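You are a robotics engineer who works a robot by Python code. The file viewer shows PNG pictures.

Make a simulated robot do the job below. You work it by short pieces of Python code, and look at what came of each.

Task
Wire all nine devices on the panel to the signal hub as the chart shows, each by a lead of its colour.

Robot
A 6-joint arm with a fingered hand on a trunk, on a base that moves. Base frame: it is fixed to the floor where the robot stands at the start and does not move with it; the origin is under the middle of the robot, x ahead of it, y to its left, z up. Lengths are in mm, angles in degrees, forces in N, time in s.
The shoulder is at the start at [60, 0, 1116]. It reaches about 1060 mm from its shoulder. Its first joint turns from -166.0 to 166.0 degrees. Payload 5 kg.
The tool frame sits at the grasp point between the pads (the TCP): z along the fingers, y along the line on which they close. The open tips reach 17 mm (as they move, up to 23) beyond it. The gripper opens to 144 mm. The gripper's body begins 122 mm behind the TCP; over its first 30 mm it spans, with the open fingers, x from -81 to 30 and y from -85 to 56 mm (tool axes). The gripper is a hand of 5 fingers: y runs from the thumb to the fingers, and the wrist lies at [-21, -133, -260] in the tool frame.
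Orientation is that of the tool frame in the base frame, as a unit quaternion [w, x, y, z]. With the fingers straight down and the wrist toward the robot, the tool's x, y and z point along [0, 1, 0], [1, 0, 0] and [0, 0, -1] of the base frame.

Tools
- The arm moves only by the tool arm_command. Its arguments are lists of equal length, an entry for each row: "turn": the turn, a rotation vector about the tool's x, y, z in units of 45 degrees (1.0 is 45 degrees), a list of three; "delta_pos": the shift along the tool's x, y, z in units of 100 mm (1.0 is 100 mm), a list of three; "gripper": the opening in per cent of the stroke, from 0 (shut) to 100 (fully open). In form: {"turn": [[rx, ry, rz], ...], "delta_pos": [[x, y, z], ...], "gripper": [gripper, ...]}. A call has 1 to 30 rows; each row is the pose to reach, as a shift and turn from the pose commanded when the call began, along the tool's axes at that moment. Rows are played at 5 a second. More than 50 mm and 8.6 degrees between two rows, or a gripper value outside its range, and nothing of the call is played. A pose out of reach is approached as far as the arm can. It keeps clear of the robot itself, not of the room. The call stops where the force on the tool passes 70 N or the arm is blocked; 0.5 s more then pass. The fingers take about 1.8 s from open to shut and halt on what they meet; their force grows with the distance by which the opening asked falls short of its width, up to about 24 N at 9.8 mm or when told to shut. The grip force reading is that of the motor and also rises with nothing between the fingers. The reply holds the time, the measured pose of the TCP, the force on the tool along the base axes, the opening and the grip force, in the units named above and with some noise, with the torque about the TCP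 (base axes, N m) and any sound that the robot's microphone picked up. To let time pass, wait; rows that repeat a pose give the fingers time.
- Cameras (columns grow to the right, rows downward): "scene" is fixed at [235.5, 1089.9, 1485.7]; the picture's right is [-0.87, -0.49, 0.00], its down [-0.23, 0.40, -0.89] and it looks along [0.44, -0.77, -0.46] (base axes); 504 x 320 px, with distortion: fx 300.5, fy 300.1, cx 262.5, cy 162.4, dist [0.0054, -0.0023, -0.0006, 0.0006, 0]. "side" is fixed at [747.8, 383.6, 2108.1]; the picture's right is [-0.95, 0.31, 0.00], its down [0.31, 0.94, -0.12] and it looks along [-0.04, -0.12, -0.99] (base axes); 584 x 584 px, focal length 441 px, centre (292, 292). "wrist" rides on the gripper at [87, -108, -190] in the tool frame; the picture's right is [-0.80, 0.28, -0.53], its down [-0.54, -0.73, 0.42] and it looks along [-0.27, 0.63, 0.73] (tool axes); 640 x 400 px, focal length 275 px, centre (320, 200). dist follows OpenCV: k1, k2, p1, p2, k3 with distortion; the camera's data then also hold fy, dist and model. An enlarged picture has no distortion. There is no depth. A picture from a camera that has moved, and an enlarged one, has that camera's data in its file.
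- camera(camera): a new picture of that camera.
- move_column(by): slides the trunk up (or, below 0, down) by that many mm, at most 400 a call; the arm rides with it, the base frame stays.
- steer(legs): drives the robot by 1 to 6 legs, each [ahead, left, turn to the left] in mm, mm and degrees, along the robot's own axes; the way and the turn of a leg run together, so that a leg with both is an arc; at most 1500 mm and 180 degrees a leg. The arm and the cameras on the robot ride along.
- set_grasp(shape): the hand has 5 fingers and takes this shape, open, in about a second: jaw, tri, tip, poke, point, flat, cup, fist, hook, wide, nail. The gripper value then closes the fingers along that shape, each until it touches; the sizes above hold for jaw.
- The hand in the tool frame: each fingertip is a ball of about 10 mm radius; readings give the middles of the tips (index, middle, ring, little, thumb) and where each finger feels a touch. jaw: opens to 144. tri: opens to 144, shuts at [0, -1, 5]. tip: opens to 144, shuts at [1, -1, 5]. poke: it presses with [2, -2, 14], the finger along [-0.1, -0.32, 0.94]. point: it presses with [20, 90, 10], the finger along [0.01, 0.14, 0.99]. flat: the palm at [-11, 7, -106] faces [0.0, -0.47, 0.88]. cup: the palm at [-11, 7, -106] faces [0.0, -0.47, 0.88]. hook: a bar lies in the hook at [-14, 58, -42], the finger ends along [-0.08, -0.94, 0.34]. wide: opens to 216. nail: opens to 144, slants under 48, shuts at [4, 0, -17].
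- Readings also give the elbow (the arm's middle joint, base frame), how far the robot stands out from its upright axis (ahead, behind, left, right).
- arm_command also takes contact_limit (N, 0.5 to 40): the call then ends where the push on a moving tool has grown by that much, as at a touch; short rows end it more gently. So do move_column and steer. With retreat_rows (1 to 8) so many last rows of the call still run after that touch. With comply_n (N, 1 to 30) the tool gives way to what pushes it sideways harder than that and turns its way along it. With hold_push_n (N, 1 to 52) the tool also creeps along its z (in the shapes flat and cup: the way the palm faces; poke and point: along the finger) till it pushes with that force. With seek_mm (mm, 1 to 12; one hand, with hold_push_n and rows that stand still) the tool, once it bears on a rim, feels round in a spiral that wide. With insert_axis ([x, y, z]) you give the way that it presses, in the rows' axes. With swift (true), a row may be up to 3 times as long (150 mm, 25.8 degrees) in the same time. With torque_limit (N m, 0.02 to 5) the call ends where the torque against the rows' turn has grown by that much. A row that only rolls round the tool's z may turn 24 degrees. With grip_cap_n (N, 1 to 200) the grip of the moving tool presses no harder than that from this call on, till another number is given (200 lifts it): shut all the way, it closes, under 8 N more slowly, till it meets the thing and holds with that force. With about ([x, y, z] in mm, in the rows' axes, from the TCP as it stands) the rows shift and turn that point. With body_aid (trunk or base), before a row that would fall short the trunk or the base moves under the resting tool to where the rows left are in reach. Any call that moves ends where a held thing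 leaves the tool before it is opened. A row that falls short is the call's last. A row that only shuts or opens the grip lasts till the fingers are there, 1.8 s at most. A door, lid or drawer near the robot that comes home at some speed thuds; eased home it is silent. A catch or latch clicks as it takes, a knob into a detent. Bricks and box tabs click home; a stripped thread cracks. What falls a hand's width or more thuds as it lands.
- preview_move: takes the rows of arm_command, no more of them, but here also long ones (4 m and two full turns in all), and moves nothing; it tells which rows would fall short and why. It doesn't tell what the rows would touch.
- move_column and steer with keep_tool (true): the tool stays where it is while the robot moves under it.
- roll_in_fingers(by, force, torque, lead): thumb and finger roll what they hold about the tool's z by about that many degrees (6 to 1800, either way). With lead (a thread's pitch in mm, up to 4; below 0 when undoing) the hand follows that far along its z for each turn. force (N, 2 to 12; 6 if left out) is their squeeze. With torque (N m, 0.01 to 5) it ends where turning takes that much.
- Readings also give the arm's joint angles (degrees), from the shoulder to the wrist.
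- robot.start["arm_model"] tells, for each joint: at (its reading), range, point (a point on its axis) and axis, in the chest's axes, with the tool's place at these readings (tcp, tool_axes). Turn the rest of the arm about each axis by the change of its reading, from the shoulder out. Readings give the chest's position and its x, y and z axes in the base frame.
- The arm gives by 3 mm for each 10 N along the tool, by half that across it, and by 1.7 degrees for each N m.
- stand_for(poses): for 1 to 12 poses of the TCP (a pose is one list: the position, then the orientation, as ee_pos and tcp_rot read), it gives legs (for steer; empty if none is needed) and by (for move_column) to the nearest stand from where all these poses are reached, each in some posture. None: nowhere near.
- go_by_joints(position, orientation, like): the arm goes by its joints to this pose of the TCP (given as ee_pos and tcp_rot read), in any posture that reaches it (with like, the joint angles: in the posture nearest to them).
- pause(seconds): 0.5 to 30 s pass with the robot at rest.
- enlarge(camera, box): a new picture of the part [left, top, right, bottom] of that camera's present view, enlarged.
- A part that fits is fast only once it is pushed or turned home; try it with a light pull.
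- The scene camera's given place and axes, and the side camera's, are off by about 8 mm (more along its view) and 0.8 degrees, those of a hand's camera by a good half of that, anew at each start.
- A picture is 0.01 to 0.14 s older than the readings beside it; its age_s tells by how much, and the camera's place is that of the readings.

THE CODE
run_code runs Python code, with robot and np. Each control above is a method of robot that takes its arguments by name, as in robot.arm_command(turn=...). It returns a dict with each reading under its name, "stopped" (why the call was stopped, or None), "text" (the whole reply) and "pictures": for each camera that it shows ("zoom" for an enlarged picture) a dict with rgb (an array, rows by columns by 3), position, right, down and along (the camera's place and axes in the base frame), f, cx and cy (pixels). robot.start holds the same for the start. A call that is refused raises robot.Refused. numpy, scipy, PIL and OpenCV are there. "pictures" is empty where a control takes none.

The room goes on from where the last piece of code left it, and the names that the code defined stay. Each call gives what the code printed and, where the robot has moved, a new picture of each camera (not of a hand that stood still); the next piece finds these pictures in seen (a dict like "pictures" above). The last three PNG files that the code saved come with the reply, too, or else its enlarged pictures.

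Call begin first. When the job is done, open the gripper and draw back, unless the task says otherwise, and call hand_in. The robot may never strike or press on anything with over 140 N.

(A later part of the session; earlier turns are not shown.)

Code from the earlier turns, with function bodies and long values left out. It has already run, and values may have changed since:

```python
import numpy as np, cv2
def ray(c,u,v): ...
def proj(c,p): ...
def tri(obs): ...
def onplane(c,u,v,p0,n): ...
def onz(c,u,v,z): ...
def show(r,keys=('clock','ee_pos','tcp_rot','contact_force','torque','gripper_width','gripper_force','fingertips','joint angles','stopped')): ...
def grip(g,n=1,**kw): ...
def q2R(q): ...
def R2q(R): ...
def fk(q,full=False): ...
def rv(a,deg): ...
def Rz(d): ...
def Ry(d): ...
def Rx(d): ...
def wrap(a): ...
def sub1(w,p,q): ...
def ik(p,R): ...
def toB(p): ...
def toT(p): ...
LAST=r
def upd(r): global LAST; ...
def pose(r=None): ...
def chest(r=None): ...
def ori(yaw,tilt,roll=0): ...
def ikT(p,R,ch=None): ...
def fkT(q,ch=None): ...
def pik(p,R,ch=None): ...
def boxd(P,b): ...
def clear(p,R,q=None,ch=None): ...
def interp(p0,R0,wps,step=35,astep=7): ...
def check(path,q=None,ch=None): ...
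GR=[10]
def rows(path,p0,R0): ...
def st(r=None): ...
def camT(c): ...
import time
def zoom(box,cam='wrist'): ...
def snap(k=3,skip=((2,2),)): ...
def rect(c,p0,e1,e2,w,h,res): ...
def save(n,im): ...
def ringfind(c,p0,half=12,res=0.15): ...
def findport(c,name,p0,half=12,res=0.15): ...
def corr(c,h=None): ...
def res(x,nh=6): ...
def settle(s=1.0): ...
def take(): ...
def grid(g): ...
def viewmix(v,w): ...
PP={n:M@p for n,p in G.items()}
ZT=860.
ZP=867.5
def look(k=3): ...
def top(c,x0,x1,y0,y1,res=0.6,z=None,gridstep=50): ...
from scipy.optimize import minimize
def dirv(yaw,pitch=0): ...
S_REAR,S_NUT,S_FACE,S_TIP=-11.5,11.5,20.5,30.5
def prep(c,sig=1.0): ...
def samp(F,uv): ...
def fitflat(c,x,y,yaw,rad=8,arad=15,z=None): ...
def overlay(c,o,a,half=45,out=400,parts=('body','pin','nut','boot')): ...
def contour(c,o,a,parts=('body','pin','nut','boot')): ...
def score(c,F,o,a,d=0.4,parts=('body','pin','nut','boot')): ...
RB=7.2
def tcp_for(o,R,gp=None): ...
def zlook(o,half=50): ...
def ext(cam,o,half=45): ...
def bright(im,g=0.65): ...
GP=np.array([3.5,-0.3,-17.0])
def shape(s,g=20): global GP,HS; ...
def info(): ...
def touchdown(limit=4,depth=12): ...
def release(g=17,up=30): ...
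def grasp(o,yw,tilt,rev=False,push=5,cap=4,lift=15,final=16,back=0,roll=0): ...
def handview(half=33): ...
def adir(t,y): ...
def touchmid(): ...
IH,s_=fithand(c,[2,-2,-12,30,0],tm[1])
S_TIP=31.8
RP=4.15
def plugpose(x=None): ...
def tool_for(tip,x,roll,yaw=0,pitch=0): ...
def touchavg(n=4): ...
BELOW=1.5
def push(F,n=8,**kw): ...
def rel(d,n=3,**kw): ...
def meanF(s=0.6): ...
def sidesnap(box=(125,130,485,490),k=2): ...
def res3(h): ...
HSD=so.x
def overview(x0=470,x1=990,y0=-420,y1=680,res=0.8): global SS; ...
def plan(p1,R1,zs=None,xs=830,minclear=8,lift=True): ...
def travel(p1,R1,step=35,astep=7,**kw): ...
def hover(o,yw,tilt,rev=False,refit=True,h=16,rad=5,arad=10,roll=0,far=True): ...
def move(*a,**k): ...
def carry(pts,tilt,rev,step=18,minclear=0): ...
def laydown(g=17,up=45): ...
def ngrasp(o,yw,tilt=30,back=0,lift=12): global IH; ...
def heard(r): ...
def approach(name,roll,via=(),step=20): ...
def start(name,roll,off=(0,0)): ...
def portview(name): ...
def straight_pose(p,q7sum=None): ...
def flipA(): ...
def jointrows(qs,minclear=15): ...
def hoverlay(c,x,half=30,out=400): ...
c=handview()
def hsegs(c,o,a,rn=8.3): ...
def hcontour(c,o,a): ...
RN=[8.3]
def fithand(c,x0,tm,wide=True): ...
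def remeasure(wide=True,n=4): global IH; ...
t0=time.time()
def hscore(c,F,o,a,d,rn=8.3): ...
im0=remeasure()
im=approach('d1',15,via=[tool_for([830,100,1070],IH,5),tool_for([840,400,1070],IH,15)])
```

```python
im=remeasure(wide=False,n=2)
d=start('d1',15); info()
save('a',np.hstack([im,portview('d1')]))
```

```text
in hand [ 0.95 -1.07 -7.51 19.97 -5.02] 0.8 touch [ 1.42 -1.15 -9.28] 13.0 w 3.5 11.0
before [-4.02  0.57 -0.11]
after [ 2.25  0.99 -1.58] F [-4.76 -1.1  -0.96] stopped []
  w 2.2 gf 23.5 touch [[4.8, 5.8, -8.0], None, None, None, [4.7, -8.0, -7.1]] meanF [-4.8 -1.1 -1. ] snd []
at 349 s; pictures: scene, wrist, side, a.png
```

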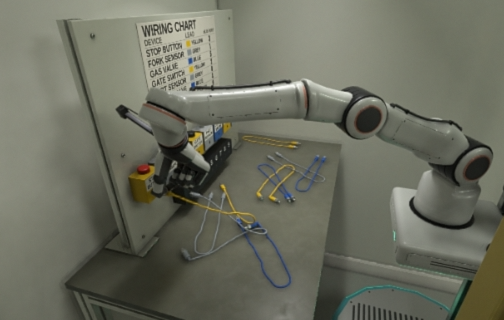

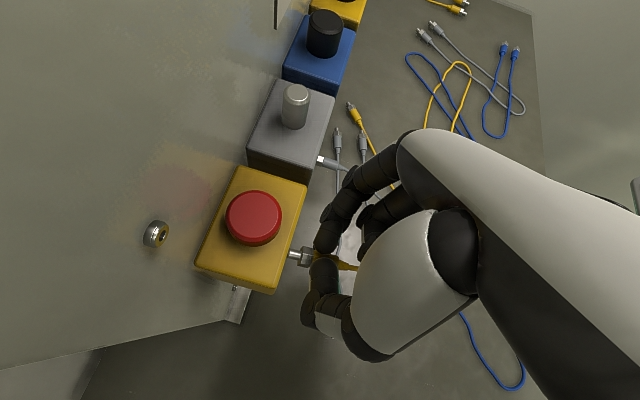

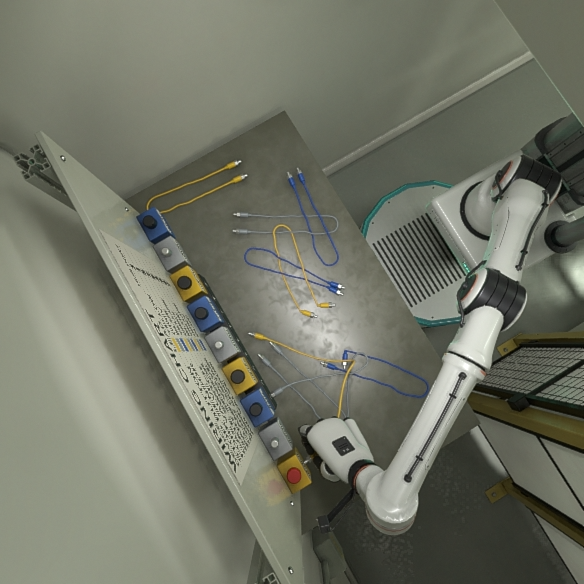

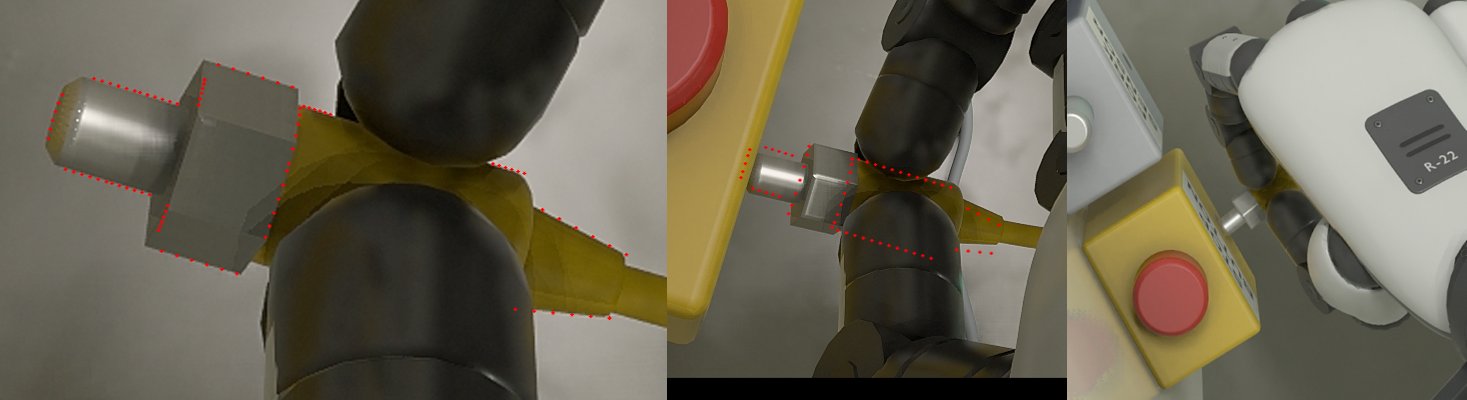

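```python
rel([-6,0,0],2,grip_cap_n=10); im=remeasure(n=3); print(plugpose()[0]-PP['d1'],plugpose()[1])
a=ext('scene',PP['d1']+[-15,0,0],45); b=corr(ext('side',PP['d1']+[-15,0,0],45),HSD)
save('a',np.hstack([im,cv2.resize(bright(a['rgb']),(630,400),interpolation=cv2.INTER_CUBIC),cv2.resize(bright(b['rgb']),(400,400))]))
```

```text
in hand [-0.76 -0.76 -5.72 19.94  0.56] 0.8 touch [-0.05 -1.55 -6.95] 13.3 w 2.7 4.5
[-5.37 -2.36 -3.09] [ 1.   -0.09 -0.02]
at 352 s; pictures: scene, wrist, side, a.png
```

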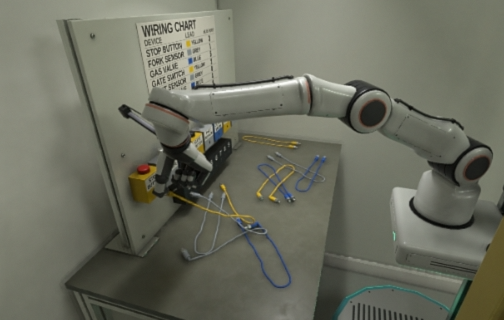

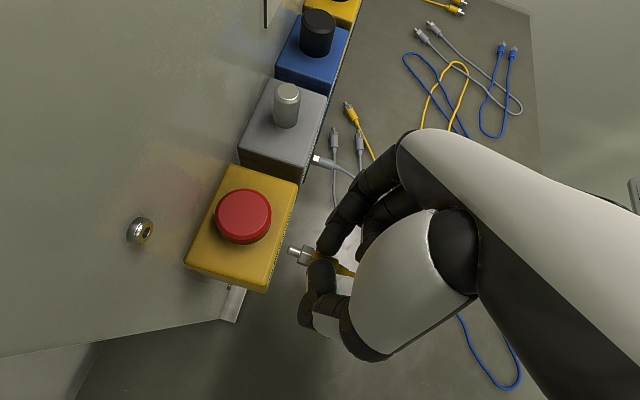

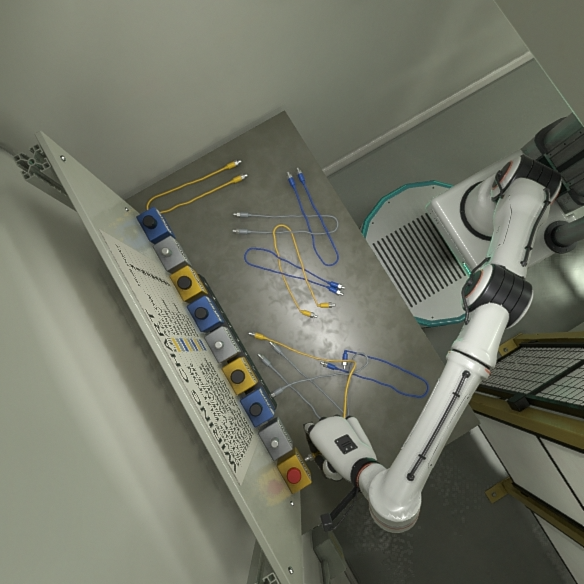

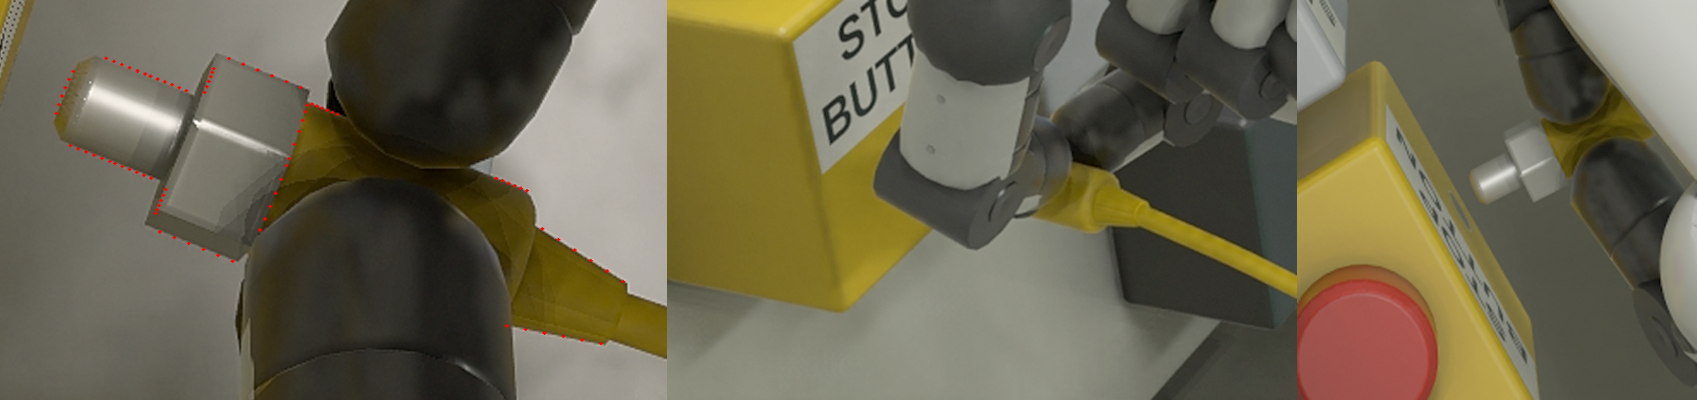

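```python
def plug_at(x,y,h,yaw,roll=0): return tool_for(np.array([x,y,ZT+h])+dirv(yaw)*S_TIP,IH,roll,yaw)
p,R=pose()
move([(p+[-50,0,-10],R),plug_at(810,520,110,20),plug_at(790,565,45,30),plug_at(790,565,20,30)],step=15,astep=4,minclear=0); info()
q=laydown(20,25); st()
o,yw,im1=hover(q,30,30,h=20,rad=9,arad=25,far=False)
save('a',im1)
```

```text
w 2.5 gf 5.0 touch [[0.2, 6.7, -7.9], None, None, None, [0.0, -8.1, -6.5]] meanF None snd []
laid at [790.89 563.73 878.27]
t 363.1 p [791.  563.4 885.2] F [-0.2  0.2  0.1] w 30.1 gf 0.1 q [-45, 48, 0, 77, -69, 69, 120]
fit [785.18 560.28 867.5 ] 53.3 0.67
at 365 s; pictures: scene, wrist, side, a.png
```

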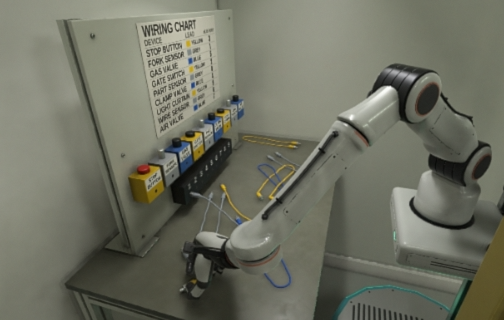

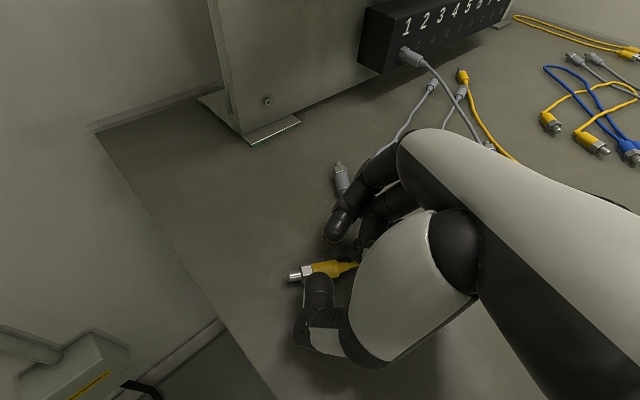

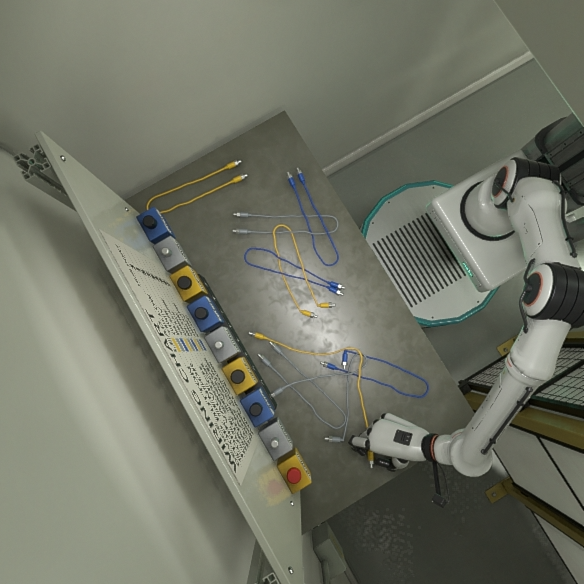

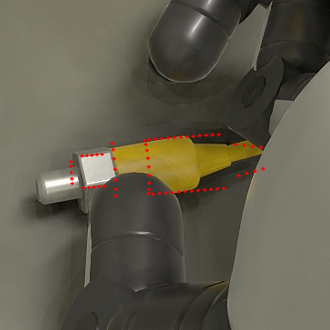

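```python
_check=check
def check(path,q=None,ch=None):
    q=np.array(LAST['joint angles'] if q is None else q,float); mm=999; cl=(1e9,); jump=0; q6=999
    for p,R in path:
        s=[t for t in ikT(p,R,ch) if t[0][5]*q[5]>0]
        if not s: return dict(ok=False,why=('noik',p.round()),clear=(0,),jump=999,margin=-999)
        qq,m=s[0]
        jump=max(jump,np.abs(qq-q).max()); q=qq; mm=min(mm,m); q6=min(q6,abs(q[5])); c=clear(p,R,q,ch)
        if c[0]<cl[0]: cl=c
    return dict(ok=bool(mm>1 and jump<45),margin=round(mm),jump=round(jump),q6=round(q6),clear=cl,q=q.round())
def hover(o,yw,tilt,rev=False,refit=True,h=28,rad=9,arad=20,roll=0,far=True,back=42):
    o=np.array([o[0],o[1],ZP]); R=ori(yw+180*rev,tilt,roll); b=dirv(yw+180*rev)*back
    if far: travel(tcp_for(o-b+[0,0,55],R),R,xs=860)
    move([(tcp_for(o-b+[0,0,h],R),R)],step=15,minclear=-5); settle(0.8)
    c=zlook(o)
    if refit: o,yw,s_=fitflat(c,o[0],o[1],yw,rad,arad); print('fit',o,round(yw,1),round(s_,2))
    return o,yw,overlay(c,o,dirv(yw),out=400)
CARRY=12
def ngrasp(o,yw,tilt=30,back=0,lift=12):
    global IH
    R=ori(yw,tilt); o=o-back*dirv(yw)
    move([(tcp_for([o[0],o[1],ZT+34],R),R)],step=12,minclear=-5); settle(0.5)
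    move([(tcp_for([o[0],o[1],ZT+20],R),R)],step=5,force=True); settle(0.5)
    move([(tcp_for([o[0],o[1],ZT+5],R),R)],step=1.5,contact_limit=3,force=True)
    settle(0.5); p,Rm=pose(); pc=p+Rm@GP; print('pinch centre',pc,'err',(Rz(-yw)@(pc-o))[:2],LAST.get('touch'))
    if pc[2]>ZT+15.0: print('TOO HIGH'); return False
    GR[0]=0
    upd(grip(0,5,grip_cap_n=5,hold_push_n=4,insert_axis=(Rm.T@[0,0,-1]).tolist())); info()
    p,Rm=pose(); move([(p+[0,0,lift],Rm)],step=4,force=True)
    for f in (8,CARRY): upd(grip(0,3,grip_cap_n=f))
    settle(0.8); info(); IH=np.array([1.1,-2,-14,tilt,0.])
    t=LAST.get('touch'); return bool(t and t[0] and t[4] and t[0][1]-t[4][1]>10.5)
p,R=pose(); move([(p+[0,0,12],R)],force=True)
o,yw,im1=hover([790,566],52,30,far=False)
ok=ngrasp(o,yw); print(ok); st()
ims=[im1]
if ok: ims.append(remeasure())
save('a',np.hstack(ims))
```

```text
fit [789.61 569.17 867.5 ] 59.2 1.26
pinch centre [791.61 568.68 871.67] err [ 0.61 -1.97] None
  w 9.4 gf 4.7 touch [[2.2, 6.4, -14.5], None, None, None, [2.5, -14.6, -11.9]] meanF [-0.7 -0.1  3.8] snd []
  w 7.1 gf 5.5 touch [[3.4, 4.9, -13.7], None, None, None, [3.8, -9.6, -14.4]] meanF [-0.  -0.2 -0.3] snd []
True
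t 379.6 p [792.9 573.2 865. ] F [-0.4 -0.  -0.3] w 7.1 gf 5.5 q [-39, 39, 0, 100, -96, 29, 152]
in hand [  1.13  -2.34 -13.67  33.71  -0.2 ] 0.81 touch [  3.57  -1.9  -14.38] 14.2 w 7.1 4.5
at 382 s; pictures: scene, wrist, side, a.png
```

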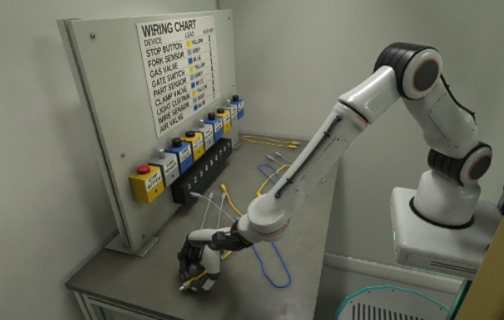

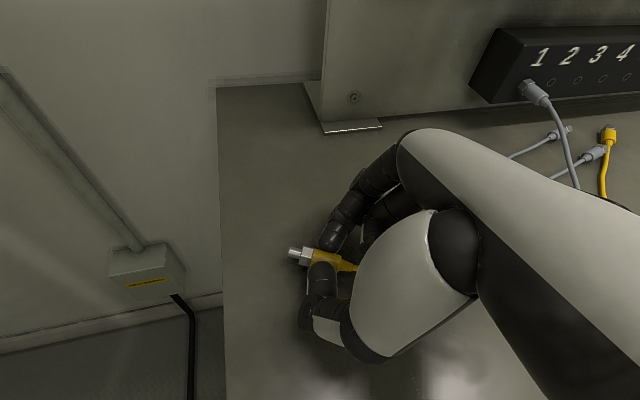

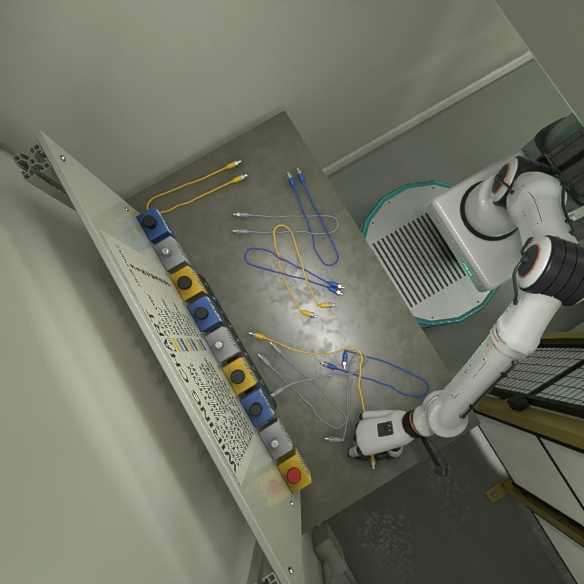

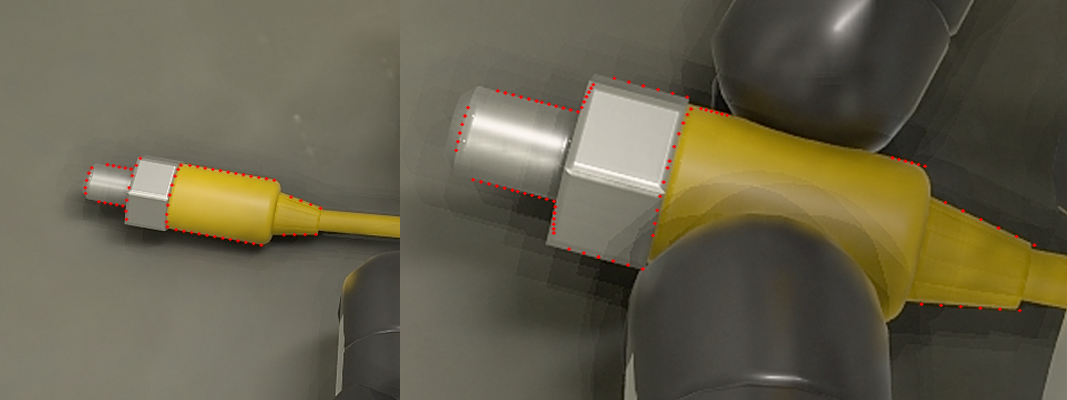

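```python
p,R=pose()
im=approach('d1',15,via=[(p+[0,0,50],R),plug_at(820,500,170,20,10)])
d=start('d1',15); info()
save('a',np.hstack([im,portview('d1')]))
```

```text
in hand [  0.96  -1.69 -12.47  29.98  -1.48] 0.72 touch [  3.22  -1.45 -13.62] 12.8 w 5.9 5.3
in hand [  1.39  -2.24 -13.36  29.58  -1.1 ] 0.69 touch [  3.48  -2.1  -14.4 ] 14.1 w 6.7 5.7
before [-3.43 -1.89  2.  ]
after [ 0.37  0.73 -0.95] F [-2.84  0.22 -1.09] stopped []
  w 5.5 gf 12.3 touch [[4.1, 5.6, -14.0], None, None, None, [3.1, -7.6, -13.8]] meanF [-2.8  0.2 -1.1] snd []
at 395 s; pictures: scene, wrist, side, a.png
```

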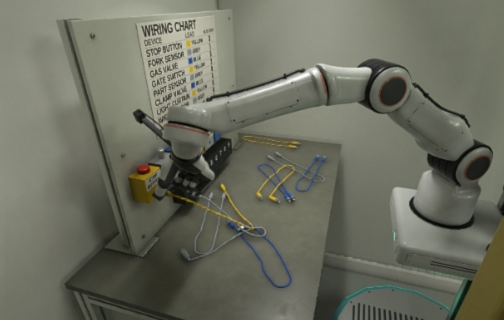

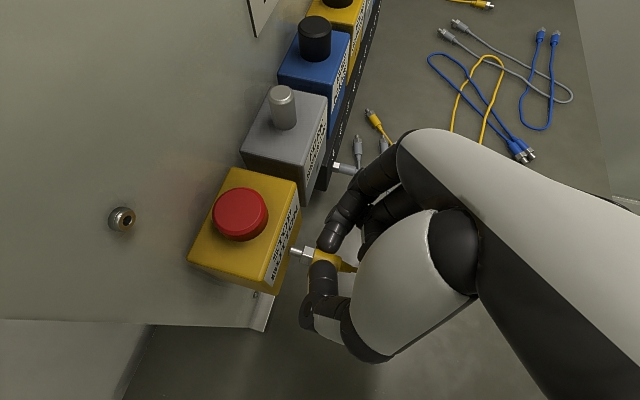

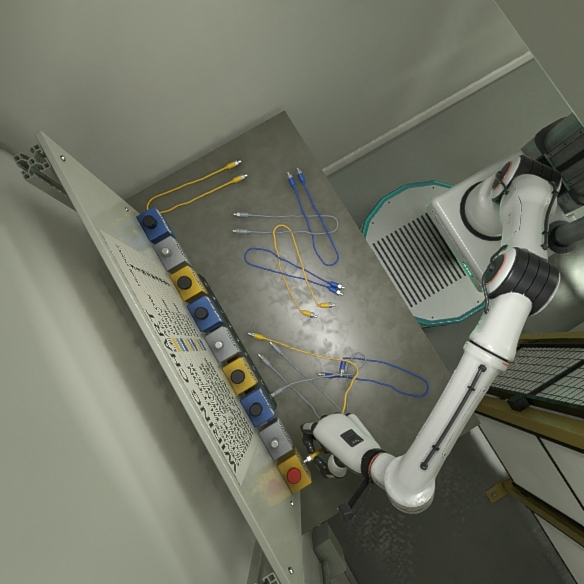

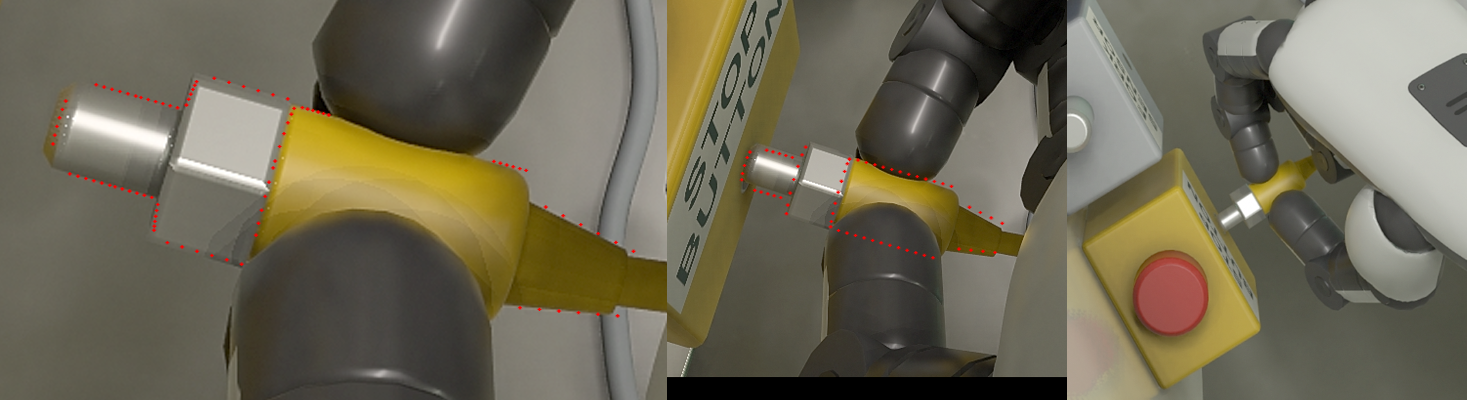

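```python
def toolcam(c):
    p,R=pose(); d=dict(c); d['position']=p+R@c['position']
    for k in ('right','down','along'): d[k]=R@c[k]
    return d
def findport2(c,name,res=0.15):
    "port at a grazing view: wide search along the line of sight"
    p0=PP[name]; v=p0-c['position']; e2=np.array([0,v[1],v[2]]); e2/=np.linalg.norm(e2); e1=np.cross([1,0,0],e2)
    W,H=26,44; im=rect(c,p0,e1,e2,W,H,res); g=im.astype(np.float32).max(2)
    n=int(7/res); yy,xx=np.mgrid[-n:n+1,-n:n+1]*res; rr=np.hypot(xx,yy)
    T=np.exp(-((rr-4.9)/0.45)**2) if name[0]=='h' else 1/(1+np.exp(-(rr-4.5)/0.25))
    T=cv2.GaussianBlur(T.astype(np.float32),(0,0),0.5,sigmaY=3)
    m=cv2.matchTemplate(g,T,cv2.TM_CCOEFF_NORMED); j,i=np.unravel_index(m.argmax(),m.shape)
    P=p0+e1*((i+n)*res-W/2)+e2*((j+n)*res-H/2)
    im=bright(im).copy(); cv2.circle(im,(int(i+n),int(j+n)),int(6/res),(255,0,0),1)
    return P,float(m.max()),e1,im
def lateral(name,fit=True):
    im=remeasure(wide=False,n=3) if fit else None
    c=toolcam(handview(42)); P,s_,e1,pim=findport2(c,name); tip,a=plugpose()
    # compare both as seen from the camera, at the pin's distance
    o=c['position']; v=P-o; k=((tip-o)[1:]@v[1:])/(v[1:]@v[1:]); e=float((tip-(o+v*k))@e1)
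    print(f' lateral {e:.2f} along',e1,'score',round(s_,2),'port seen',P-PP[name],'tip',tip-PP[name],'dir',a)
    return e,e1,s_,im,pim
rel([-12,0,0],3); e,e1,s_,im,pim=lateral('d1')
save('a',np.hstack([im,cv2.resize(pim,(236,400))]))
```

```text
in hand [  1.18  -2.4  -12.23  21.91   2.03] 0.69 touch [  3.55  -1.65 -13.45] 13.5 w 6.2 5.3
 lateral -4.73 along [ 0.    0.98 -0.21] score 0.98 port seen [ 0.   -0.39 -1.35] tip [-9.46 -4.21  3.37] dir [ 0.99 -0.09  0.12]
at 398 s; pictures: scene, wrist, side, a.png
```

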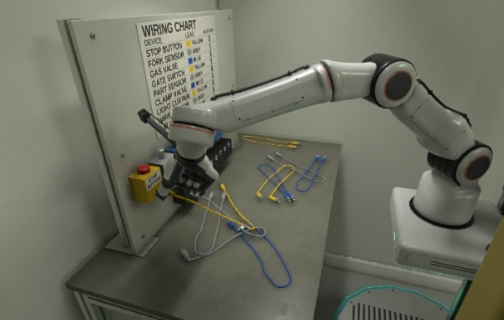

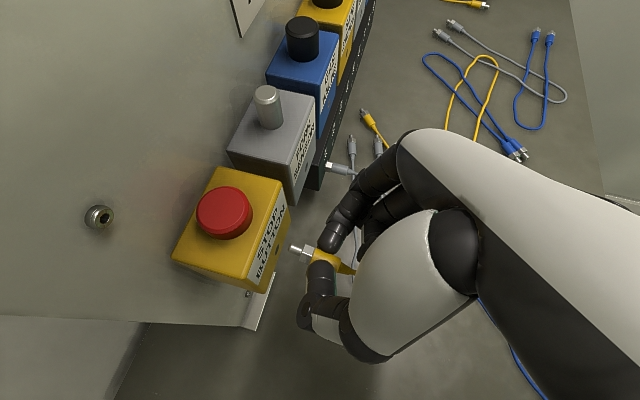

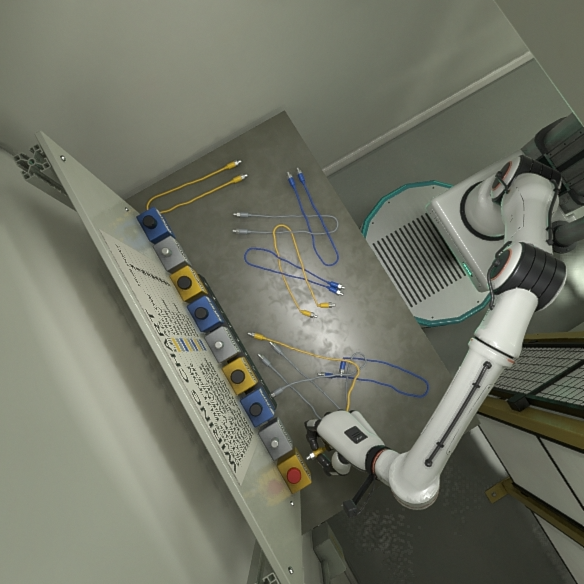

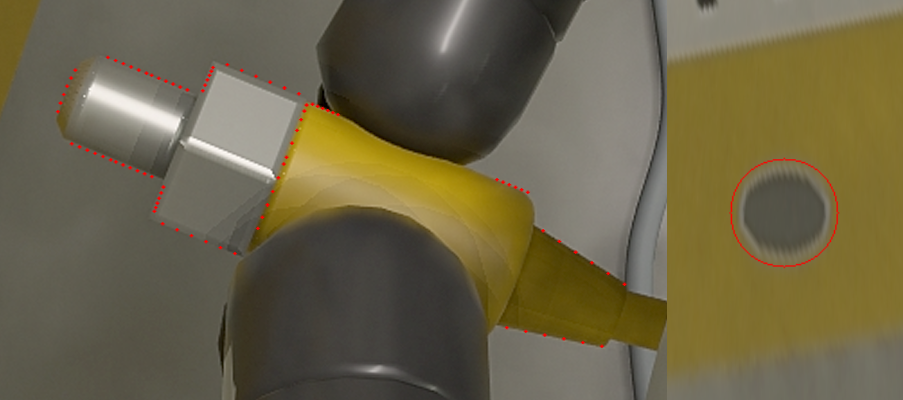

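```python
def align(name,roll,dist=7,dz=0,tol=0.5,tries=4):
    port=PP[name]; ims=None
    move([tool_for(port-[dist,0,-dz],IH,roll)],step=5,astep=3,minclear=-5)
    for i in range(tries):
        e,e1,s_,im,pim=lateral(name); tip,a=plugpose(); e2=np.cross(e1,[1,0,0]); e2=e2*np.sign(e2[2])
        ev=(tip-port)@e2-dz
        if s_<0.5: e=(tip-port)@e1; print('  weak port match')
        ang=np.degrees(np.arccos(a[0]))
        if ang>3.5:
            move([tool_for(port-[dist,0,-dz],IH,roll)],step=5,astep=3,minclear=-5); continue
        corr_=-e*e1-0.7*ev*e2
        if abs(e)<1.5 and abs(ev)<2.2: break
        rel(corr_,2); corr_=np.zeros(3)
    else: corr_=np.zeros(3)
    return corr_,np.hstack([im,cv2.resize(pim,(236,400))])
def goin(name,corr_,depth=6):
    tip,a=plugpose(); L=PP[name][0]+depth-tip[0]; p,R=pose()
    D=[corr_+[1.0,0,0]]; n=int(np.ceil((L-1)/1.8))
    D+=[corr_+[1+(L-1)*(i+1)/n,0,0] for i in range(n)]
    r=upd(robot.arm_command(turn=[[0,0,0]]*len(D),delta_pos=[(R.T@d/100).tolist() for d in D],gripper=[0]*len(D),contact_limit=6))
    F=meanF(); d=plugpose()[0]-PP[name]; print('after',d,'F',F,'stopped' if r['stopped'] else '',heard(r)); return d[0],F
upd(grip(0,2,grip_cap_n=18)); info()
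cr,im=align('d1',15)
d,F=goin('d1',cr); info()
save('a',np.hstack([im,portview('d1')]))
```

```text
w 5.8 gf 7.6 touch [[4.6, 5.3, -13.6], None, None, None, [3.6, -8.2, -14.7]] meanF [-0.2 -0.3 -0.5] snd []
in hand [  0.67  -2.42 -12.6   23.26   1.39] 0.7 touch [  3.95  -1.7  -13.7 ] 13.2 w 5.8 8.1
 lateral 1.65 along [ 0.    0.98 -0.22] score 0.97 port seen [  0.    -2.27 -11.84] tip [-8.93  1.83 -0.9 ] dir [ 1.    0.02 -0.02]
in hand [  0.6   -2.22 -12.32  22.67   1.41] 0.71 touch [  4.15  -1.55 -13.1 ] 12.9 w 5.4 8.8
 lateral -1.14 along [ 0.    0.98 -0.2 ] score 0.96 port seen [0.   0.11 1.76] tip [-6.13 -1.18  1.19] dir [ 1.    0.01 -0.01]
after [ 3.14 -0.28 -2.28] F [-4.06 -1.18 -1.48]  []
  w 4.7 gf 18.2 touch [[5.6, 5.5, -11.8], None, None, None, [2.7, -6.5, -13.1]] meanF [-4.1 -1.2 -1.5] snd []
at 406 s; pictures: scene, wrist, side, a.png
```

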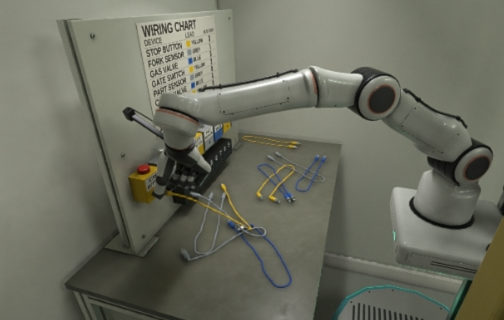

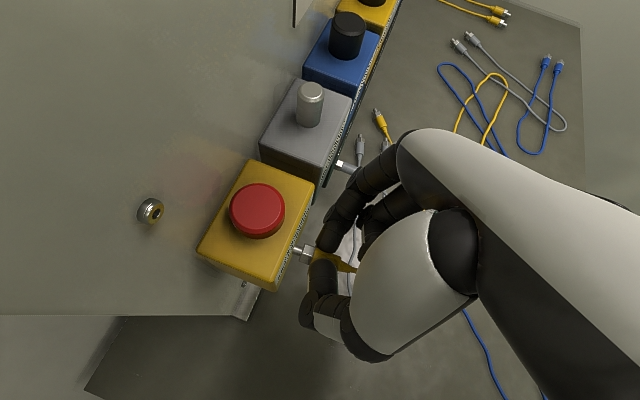

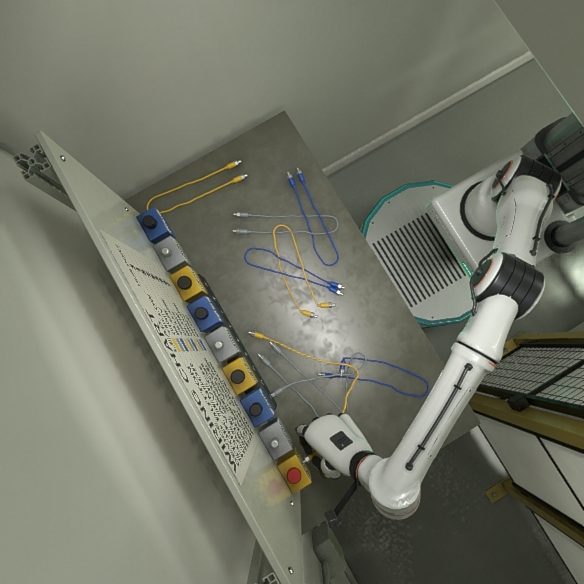

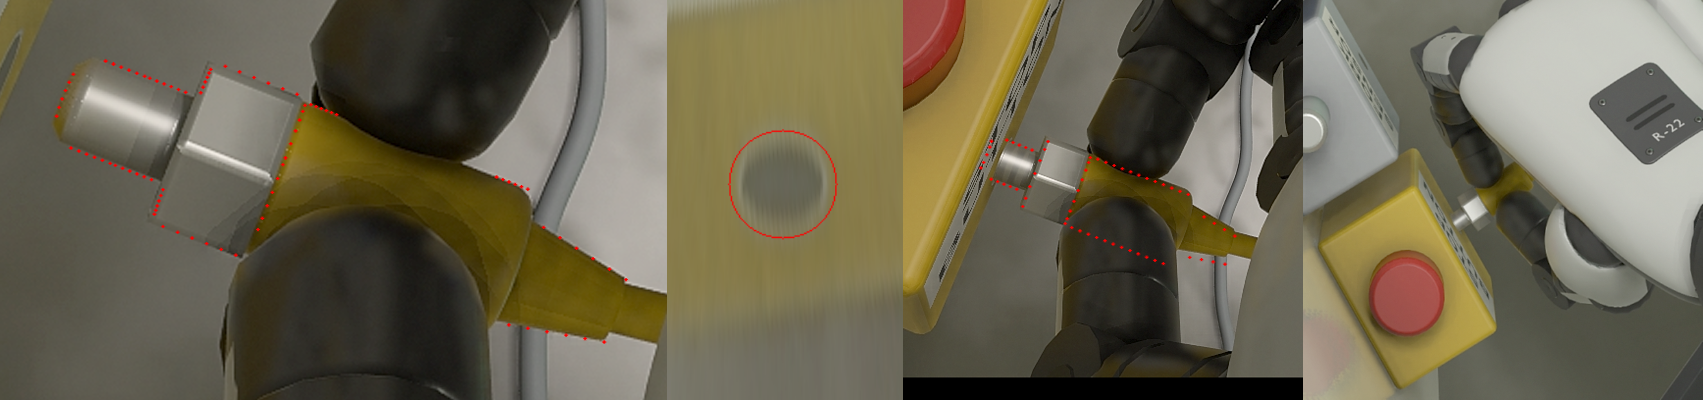

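```python
def depth(name): return plugpose()[0]-PP[name]
r=push(9,6,grip_cap_n=200); print(depth('d1'),toT(r['contact_force']),heard(r)); info()
snapd=bool(heard(r))
if depth('d1')[0]>4.5 and not snapd:
    r=push(18,7); print(depth('d1'),toT(r['contact_force']),heard(r)); info()
save('a',portview('d1'))
```

```text
[ 2.91 -0.61 -3.2 ] [-10.57  -4.44  -3.1 ] []
  w 4.8 gf 23.7 touch [[10.9, 4.7, -8.9], None, None, None, [7.5, -7.6, -10.8]] meanF [-9.2 -4.2 -3.3] snd []
at 407 s; pictures: scene, wrist, side, a.png
```

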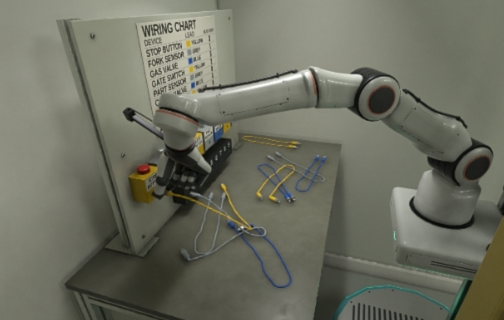

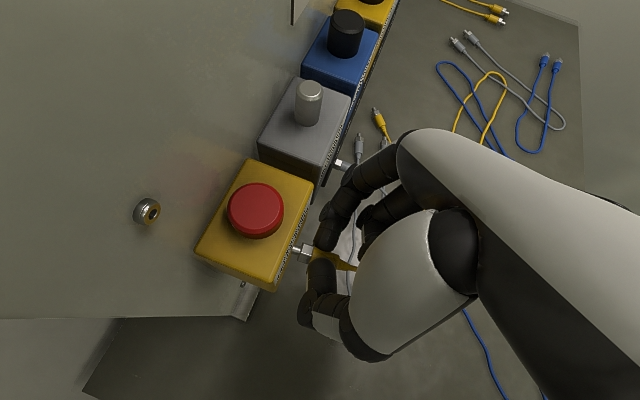

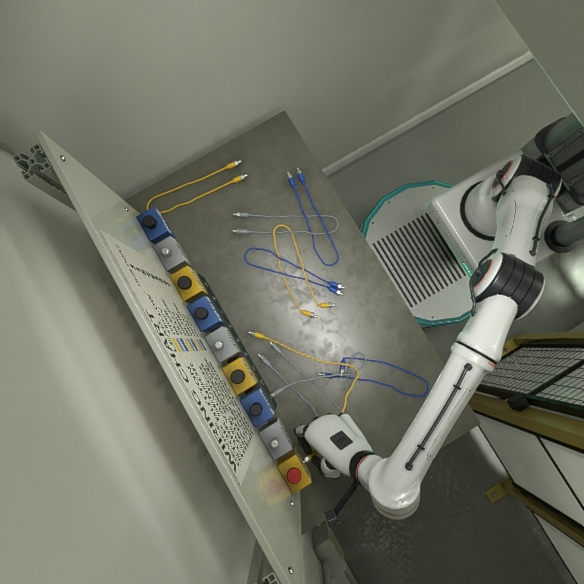

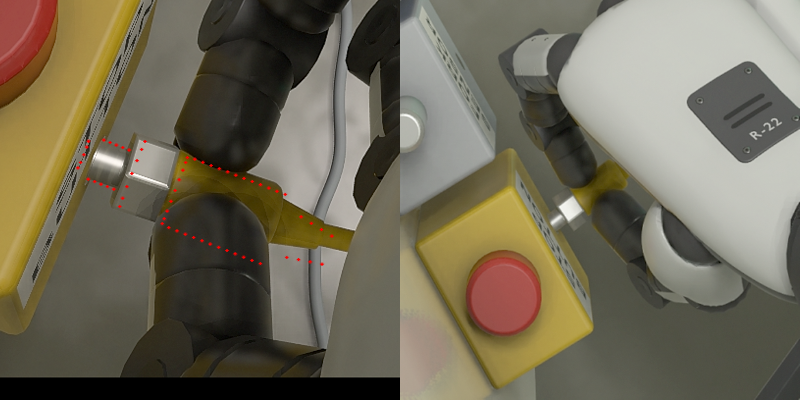

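```python
rel([-3,0,0],2,grip_cap_n=18); print(meanF(1.0))
im=remeasure(n=3); print(depth('d1'),plugpose()[1],toT(LAST['mean force']),toT(LAST['torque']))
b=corr(ext('side',PP['d1']+[-20,0,0],45),HSD); tip,a=plugpose()
save('a',np.hstack([im,overlay(b,tip-a*S_TIP,a,half=40),cv2.resize(bright(ext('scene',PP['d1']+[-30,0,0],50)['rgb']),(630,400))]))
```

```text
[ 2.28 -1.34 -0.36]
in hand [  0.09  -1.58 -10.76  25.14   1.85] 0.77 touch [  2.15  -1.75 -11.85] 12.9 w 3.4 18.2
[ 3.96 -1.11 -4.42] [ 1.    0.02 -0.06] [ 2.36 -2.62 -1.67] [ 0.04  0.02 -0.11]
at 411 s; pictures: scene, wrist, side, a.png
```

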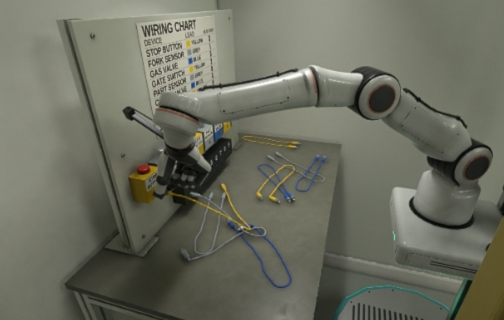

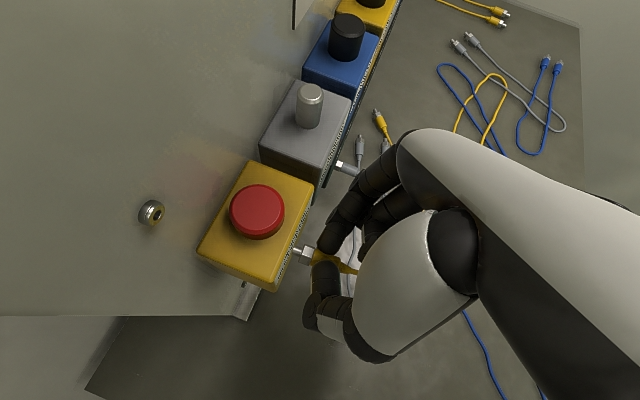

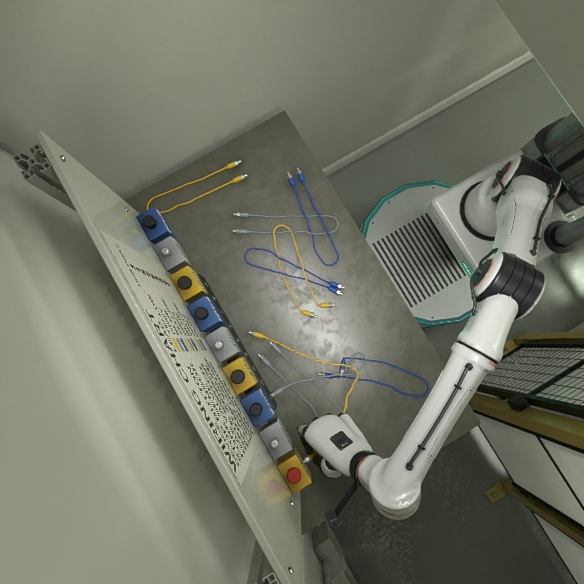

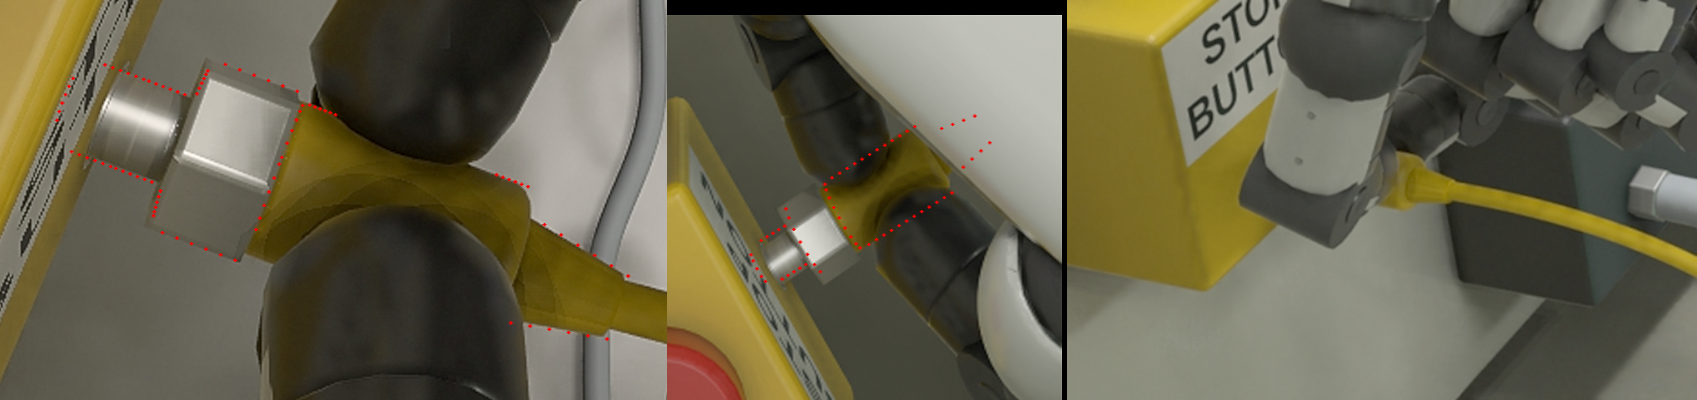

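```python
rel([1,-0.8,-1.2],2); print(meanF(1.0),depth('d1'))
r=push(7,7,comply_n=1.0); print(depth('d1'),toT(r['contact_force']),heard(r),r['stopped']); info()
print(r['text'][-300:])
save('a',portview('d1'))
```

```text
[-0.58 -3.35 -0.31] [ 4.8  -0.47 -4.2 ]
[ 5.23 -1.32 -4.95] [-5.35 -0.51  0.9 ] [] None
  w 3.9 gf 18.0 touch [[4.4, 5.0, -12.3], None, None, None, [1.5, -8.3, -12.3]] meanF [-5.6 -1.8 -0.1] snd []
 a turn about the tool's z of: [10.0, -80.0]
trunk travel left (down, up): [-525.0, 65.0]
robot x, y, heading: [69.6, 187.0, 12.3]
stands out: [816.0, 319.0, 414.0, 319.0]
chest position: [71.3, 188.9, 1115.3]
chest axes: [[0.9765, 0.2154, -0.0011], [-0.2154, 0.9765, -0.0013], [0.0008, 0.0015, 1.0]]
at 414 s; pictures: scene, wrist, side, a.png
```

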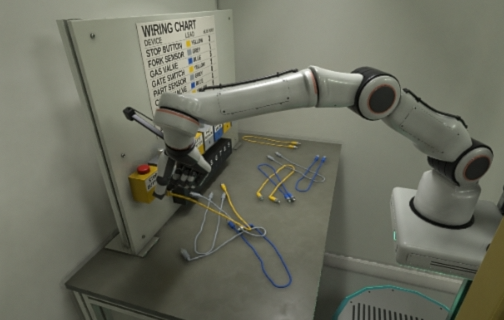

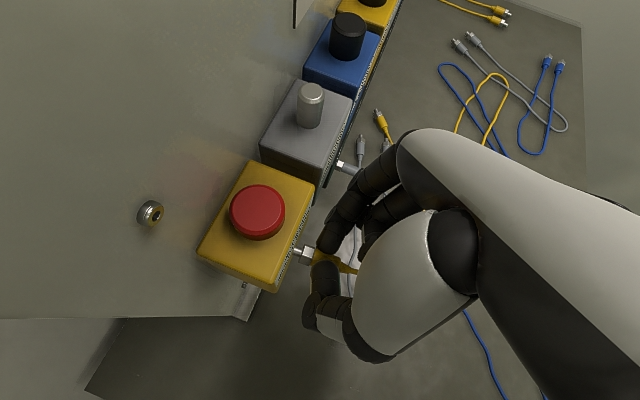

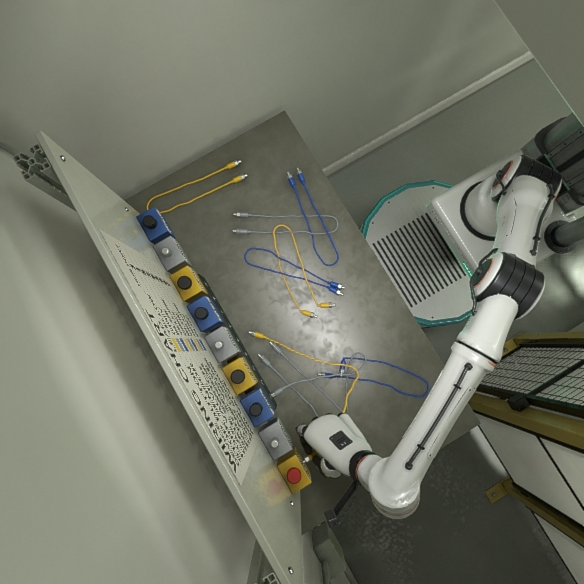

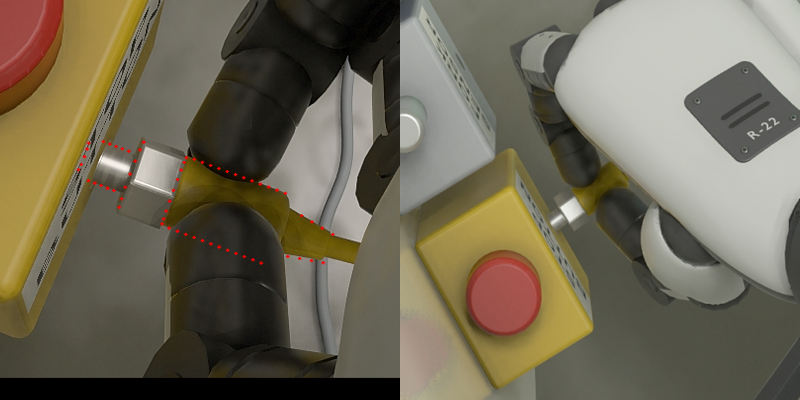

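```python
r=push(18,8,comply_n=2.0,grip_cap_n=200); print(depth('d1'),toT(r['contact_force']),heard(r),r['stopped']); info()
save('a',portview('d1'))
```

```text
[ 5.18 -2.21 -7.55] [-21.06  -1.    -0.8 ] [] None
  w 4.1 gf 24.3 touch [[10.5, 3.7, -7.5], None, None, None, [6.3, -7.7, -10.3]] meanF [-16.7  -2.4  -2.3] snd []
at 416 s; pictures: scene, wrist, side, a.png
```

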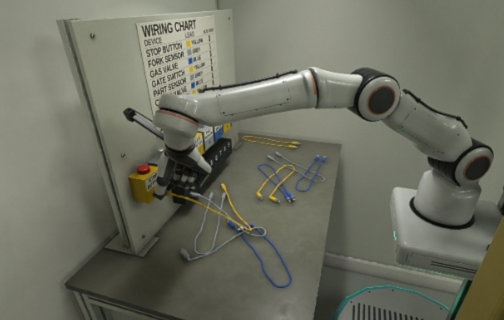

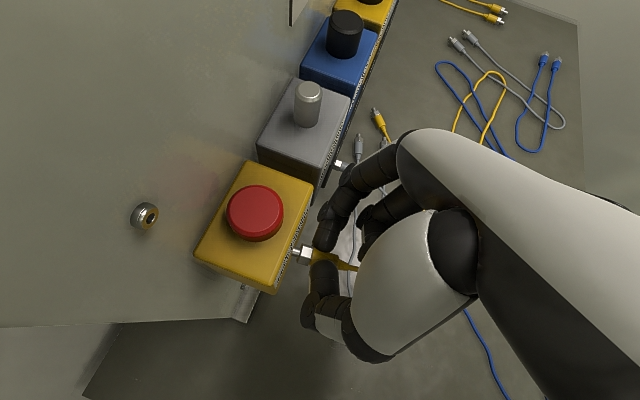

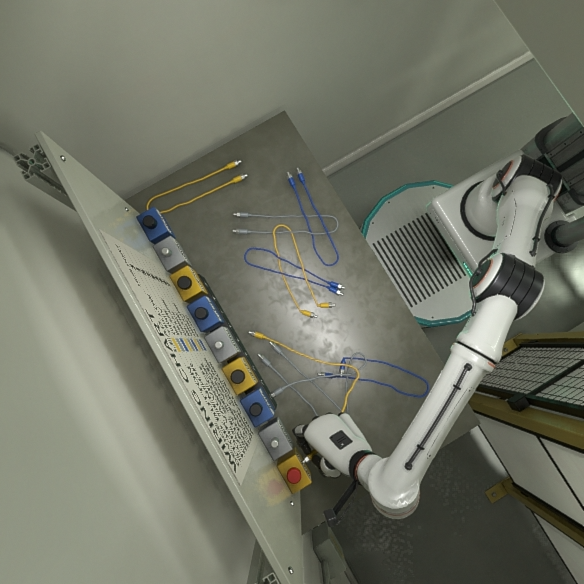

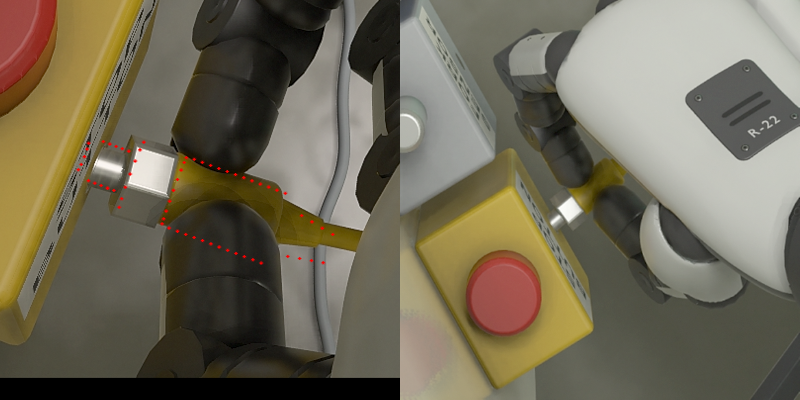

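```python
rel([-4,0,0],2,grip_cap_n=16); print(meanF(0.6))
def fitsocket(name,cams):
    "plug with its pin in the port: depth, yaw, pitch from the given views"
    Fs=[(c,prep(c,0.25*c['f']/np.linalg.norm(c['position']-PP[name]))) for c in cams]
    def geo(x): a=dirv(x[1],x[2]); return PP[name]+[0,x[3],x[4]]+a*(x[0]-S_TIP),a
    def cost(x):
        o,a=geo(x); s=0
        for c,F in Fs:
            oo=o+(x[5]*np.array([1,0,0])+x[6]*np.array([0,1,0]) if c['position'][2]>2000 else 0)
            P,N,W=hsegs(c,oo,a); W=W.copy(); W[4:8]=0; W[-1]=0
            g=np.linalg.norm((samp(F,proj(c,P+N*.45))-samp(F,proj(c,P-N*.45))).reshape(len(W),6,-1).mean(1),axis=1); s+=(W*g/(g+.15)).sum()/W.sum()
        return -s+0.01*(x[3]**2+x[4]**2)+0.003*(x[5]**2+x[6]**2)
    best=None
    for d0 in (4,7,11):
      for y0 in (-6,0,6):
        x=np.array([d0,y0,0,0,0,0,0.])
        so=minimize(cost,x,method='Nelder-Mead',options=dict(initial_simplex=np.vstack([x,x+np.diag([1.5,3,3,.7,.7,.7,.7])]),xatol=.05,fatol=3e-4))
        if best is None or so.fun<best.fun: best=so
    return best.x,geo(best.x),-best.fun
cw=toolcam(handview(42)); cs=corr(ext('side',PP['d1']+[-20,0,0],45),HSD)
x,(oo,aa),s_=fitsocket('d1',[cw,cs]); print(x,s_)
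save('a',np.hstack([overlay(cw,oo,aa,half=35,out=600),overlay(cs,oo+[x[5],x[6],0],aa,half=35,out=600)]))
```

```text
[-3.3   2.81  2.06]
[ 6.22  5.93  7.36 -0.06 -0.53  0.45 -0.98] 1.4985582688411778
at 417 s; pictures: scene, wrist, side, a.png
```

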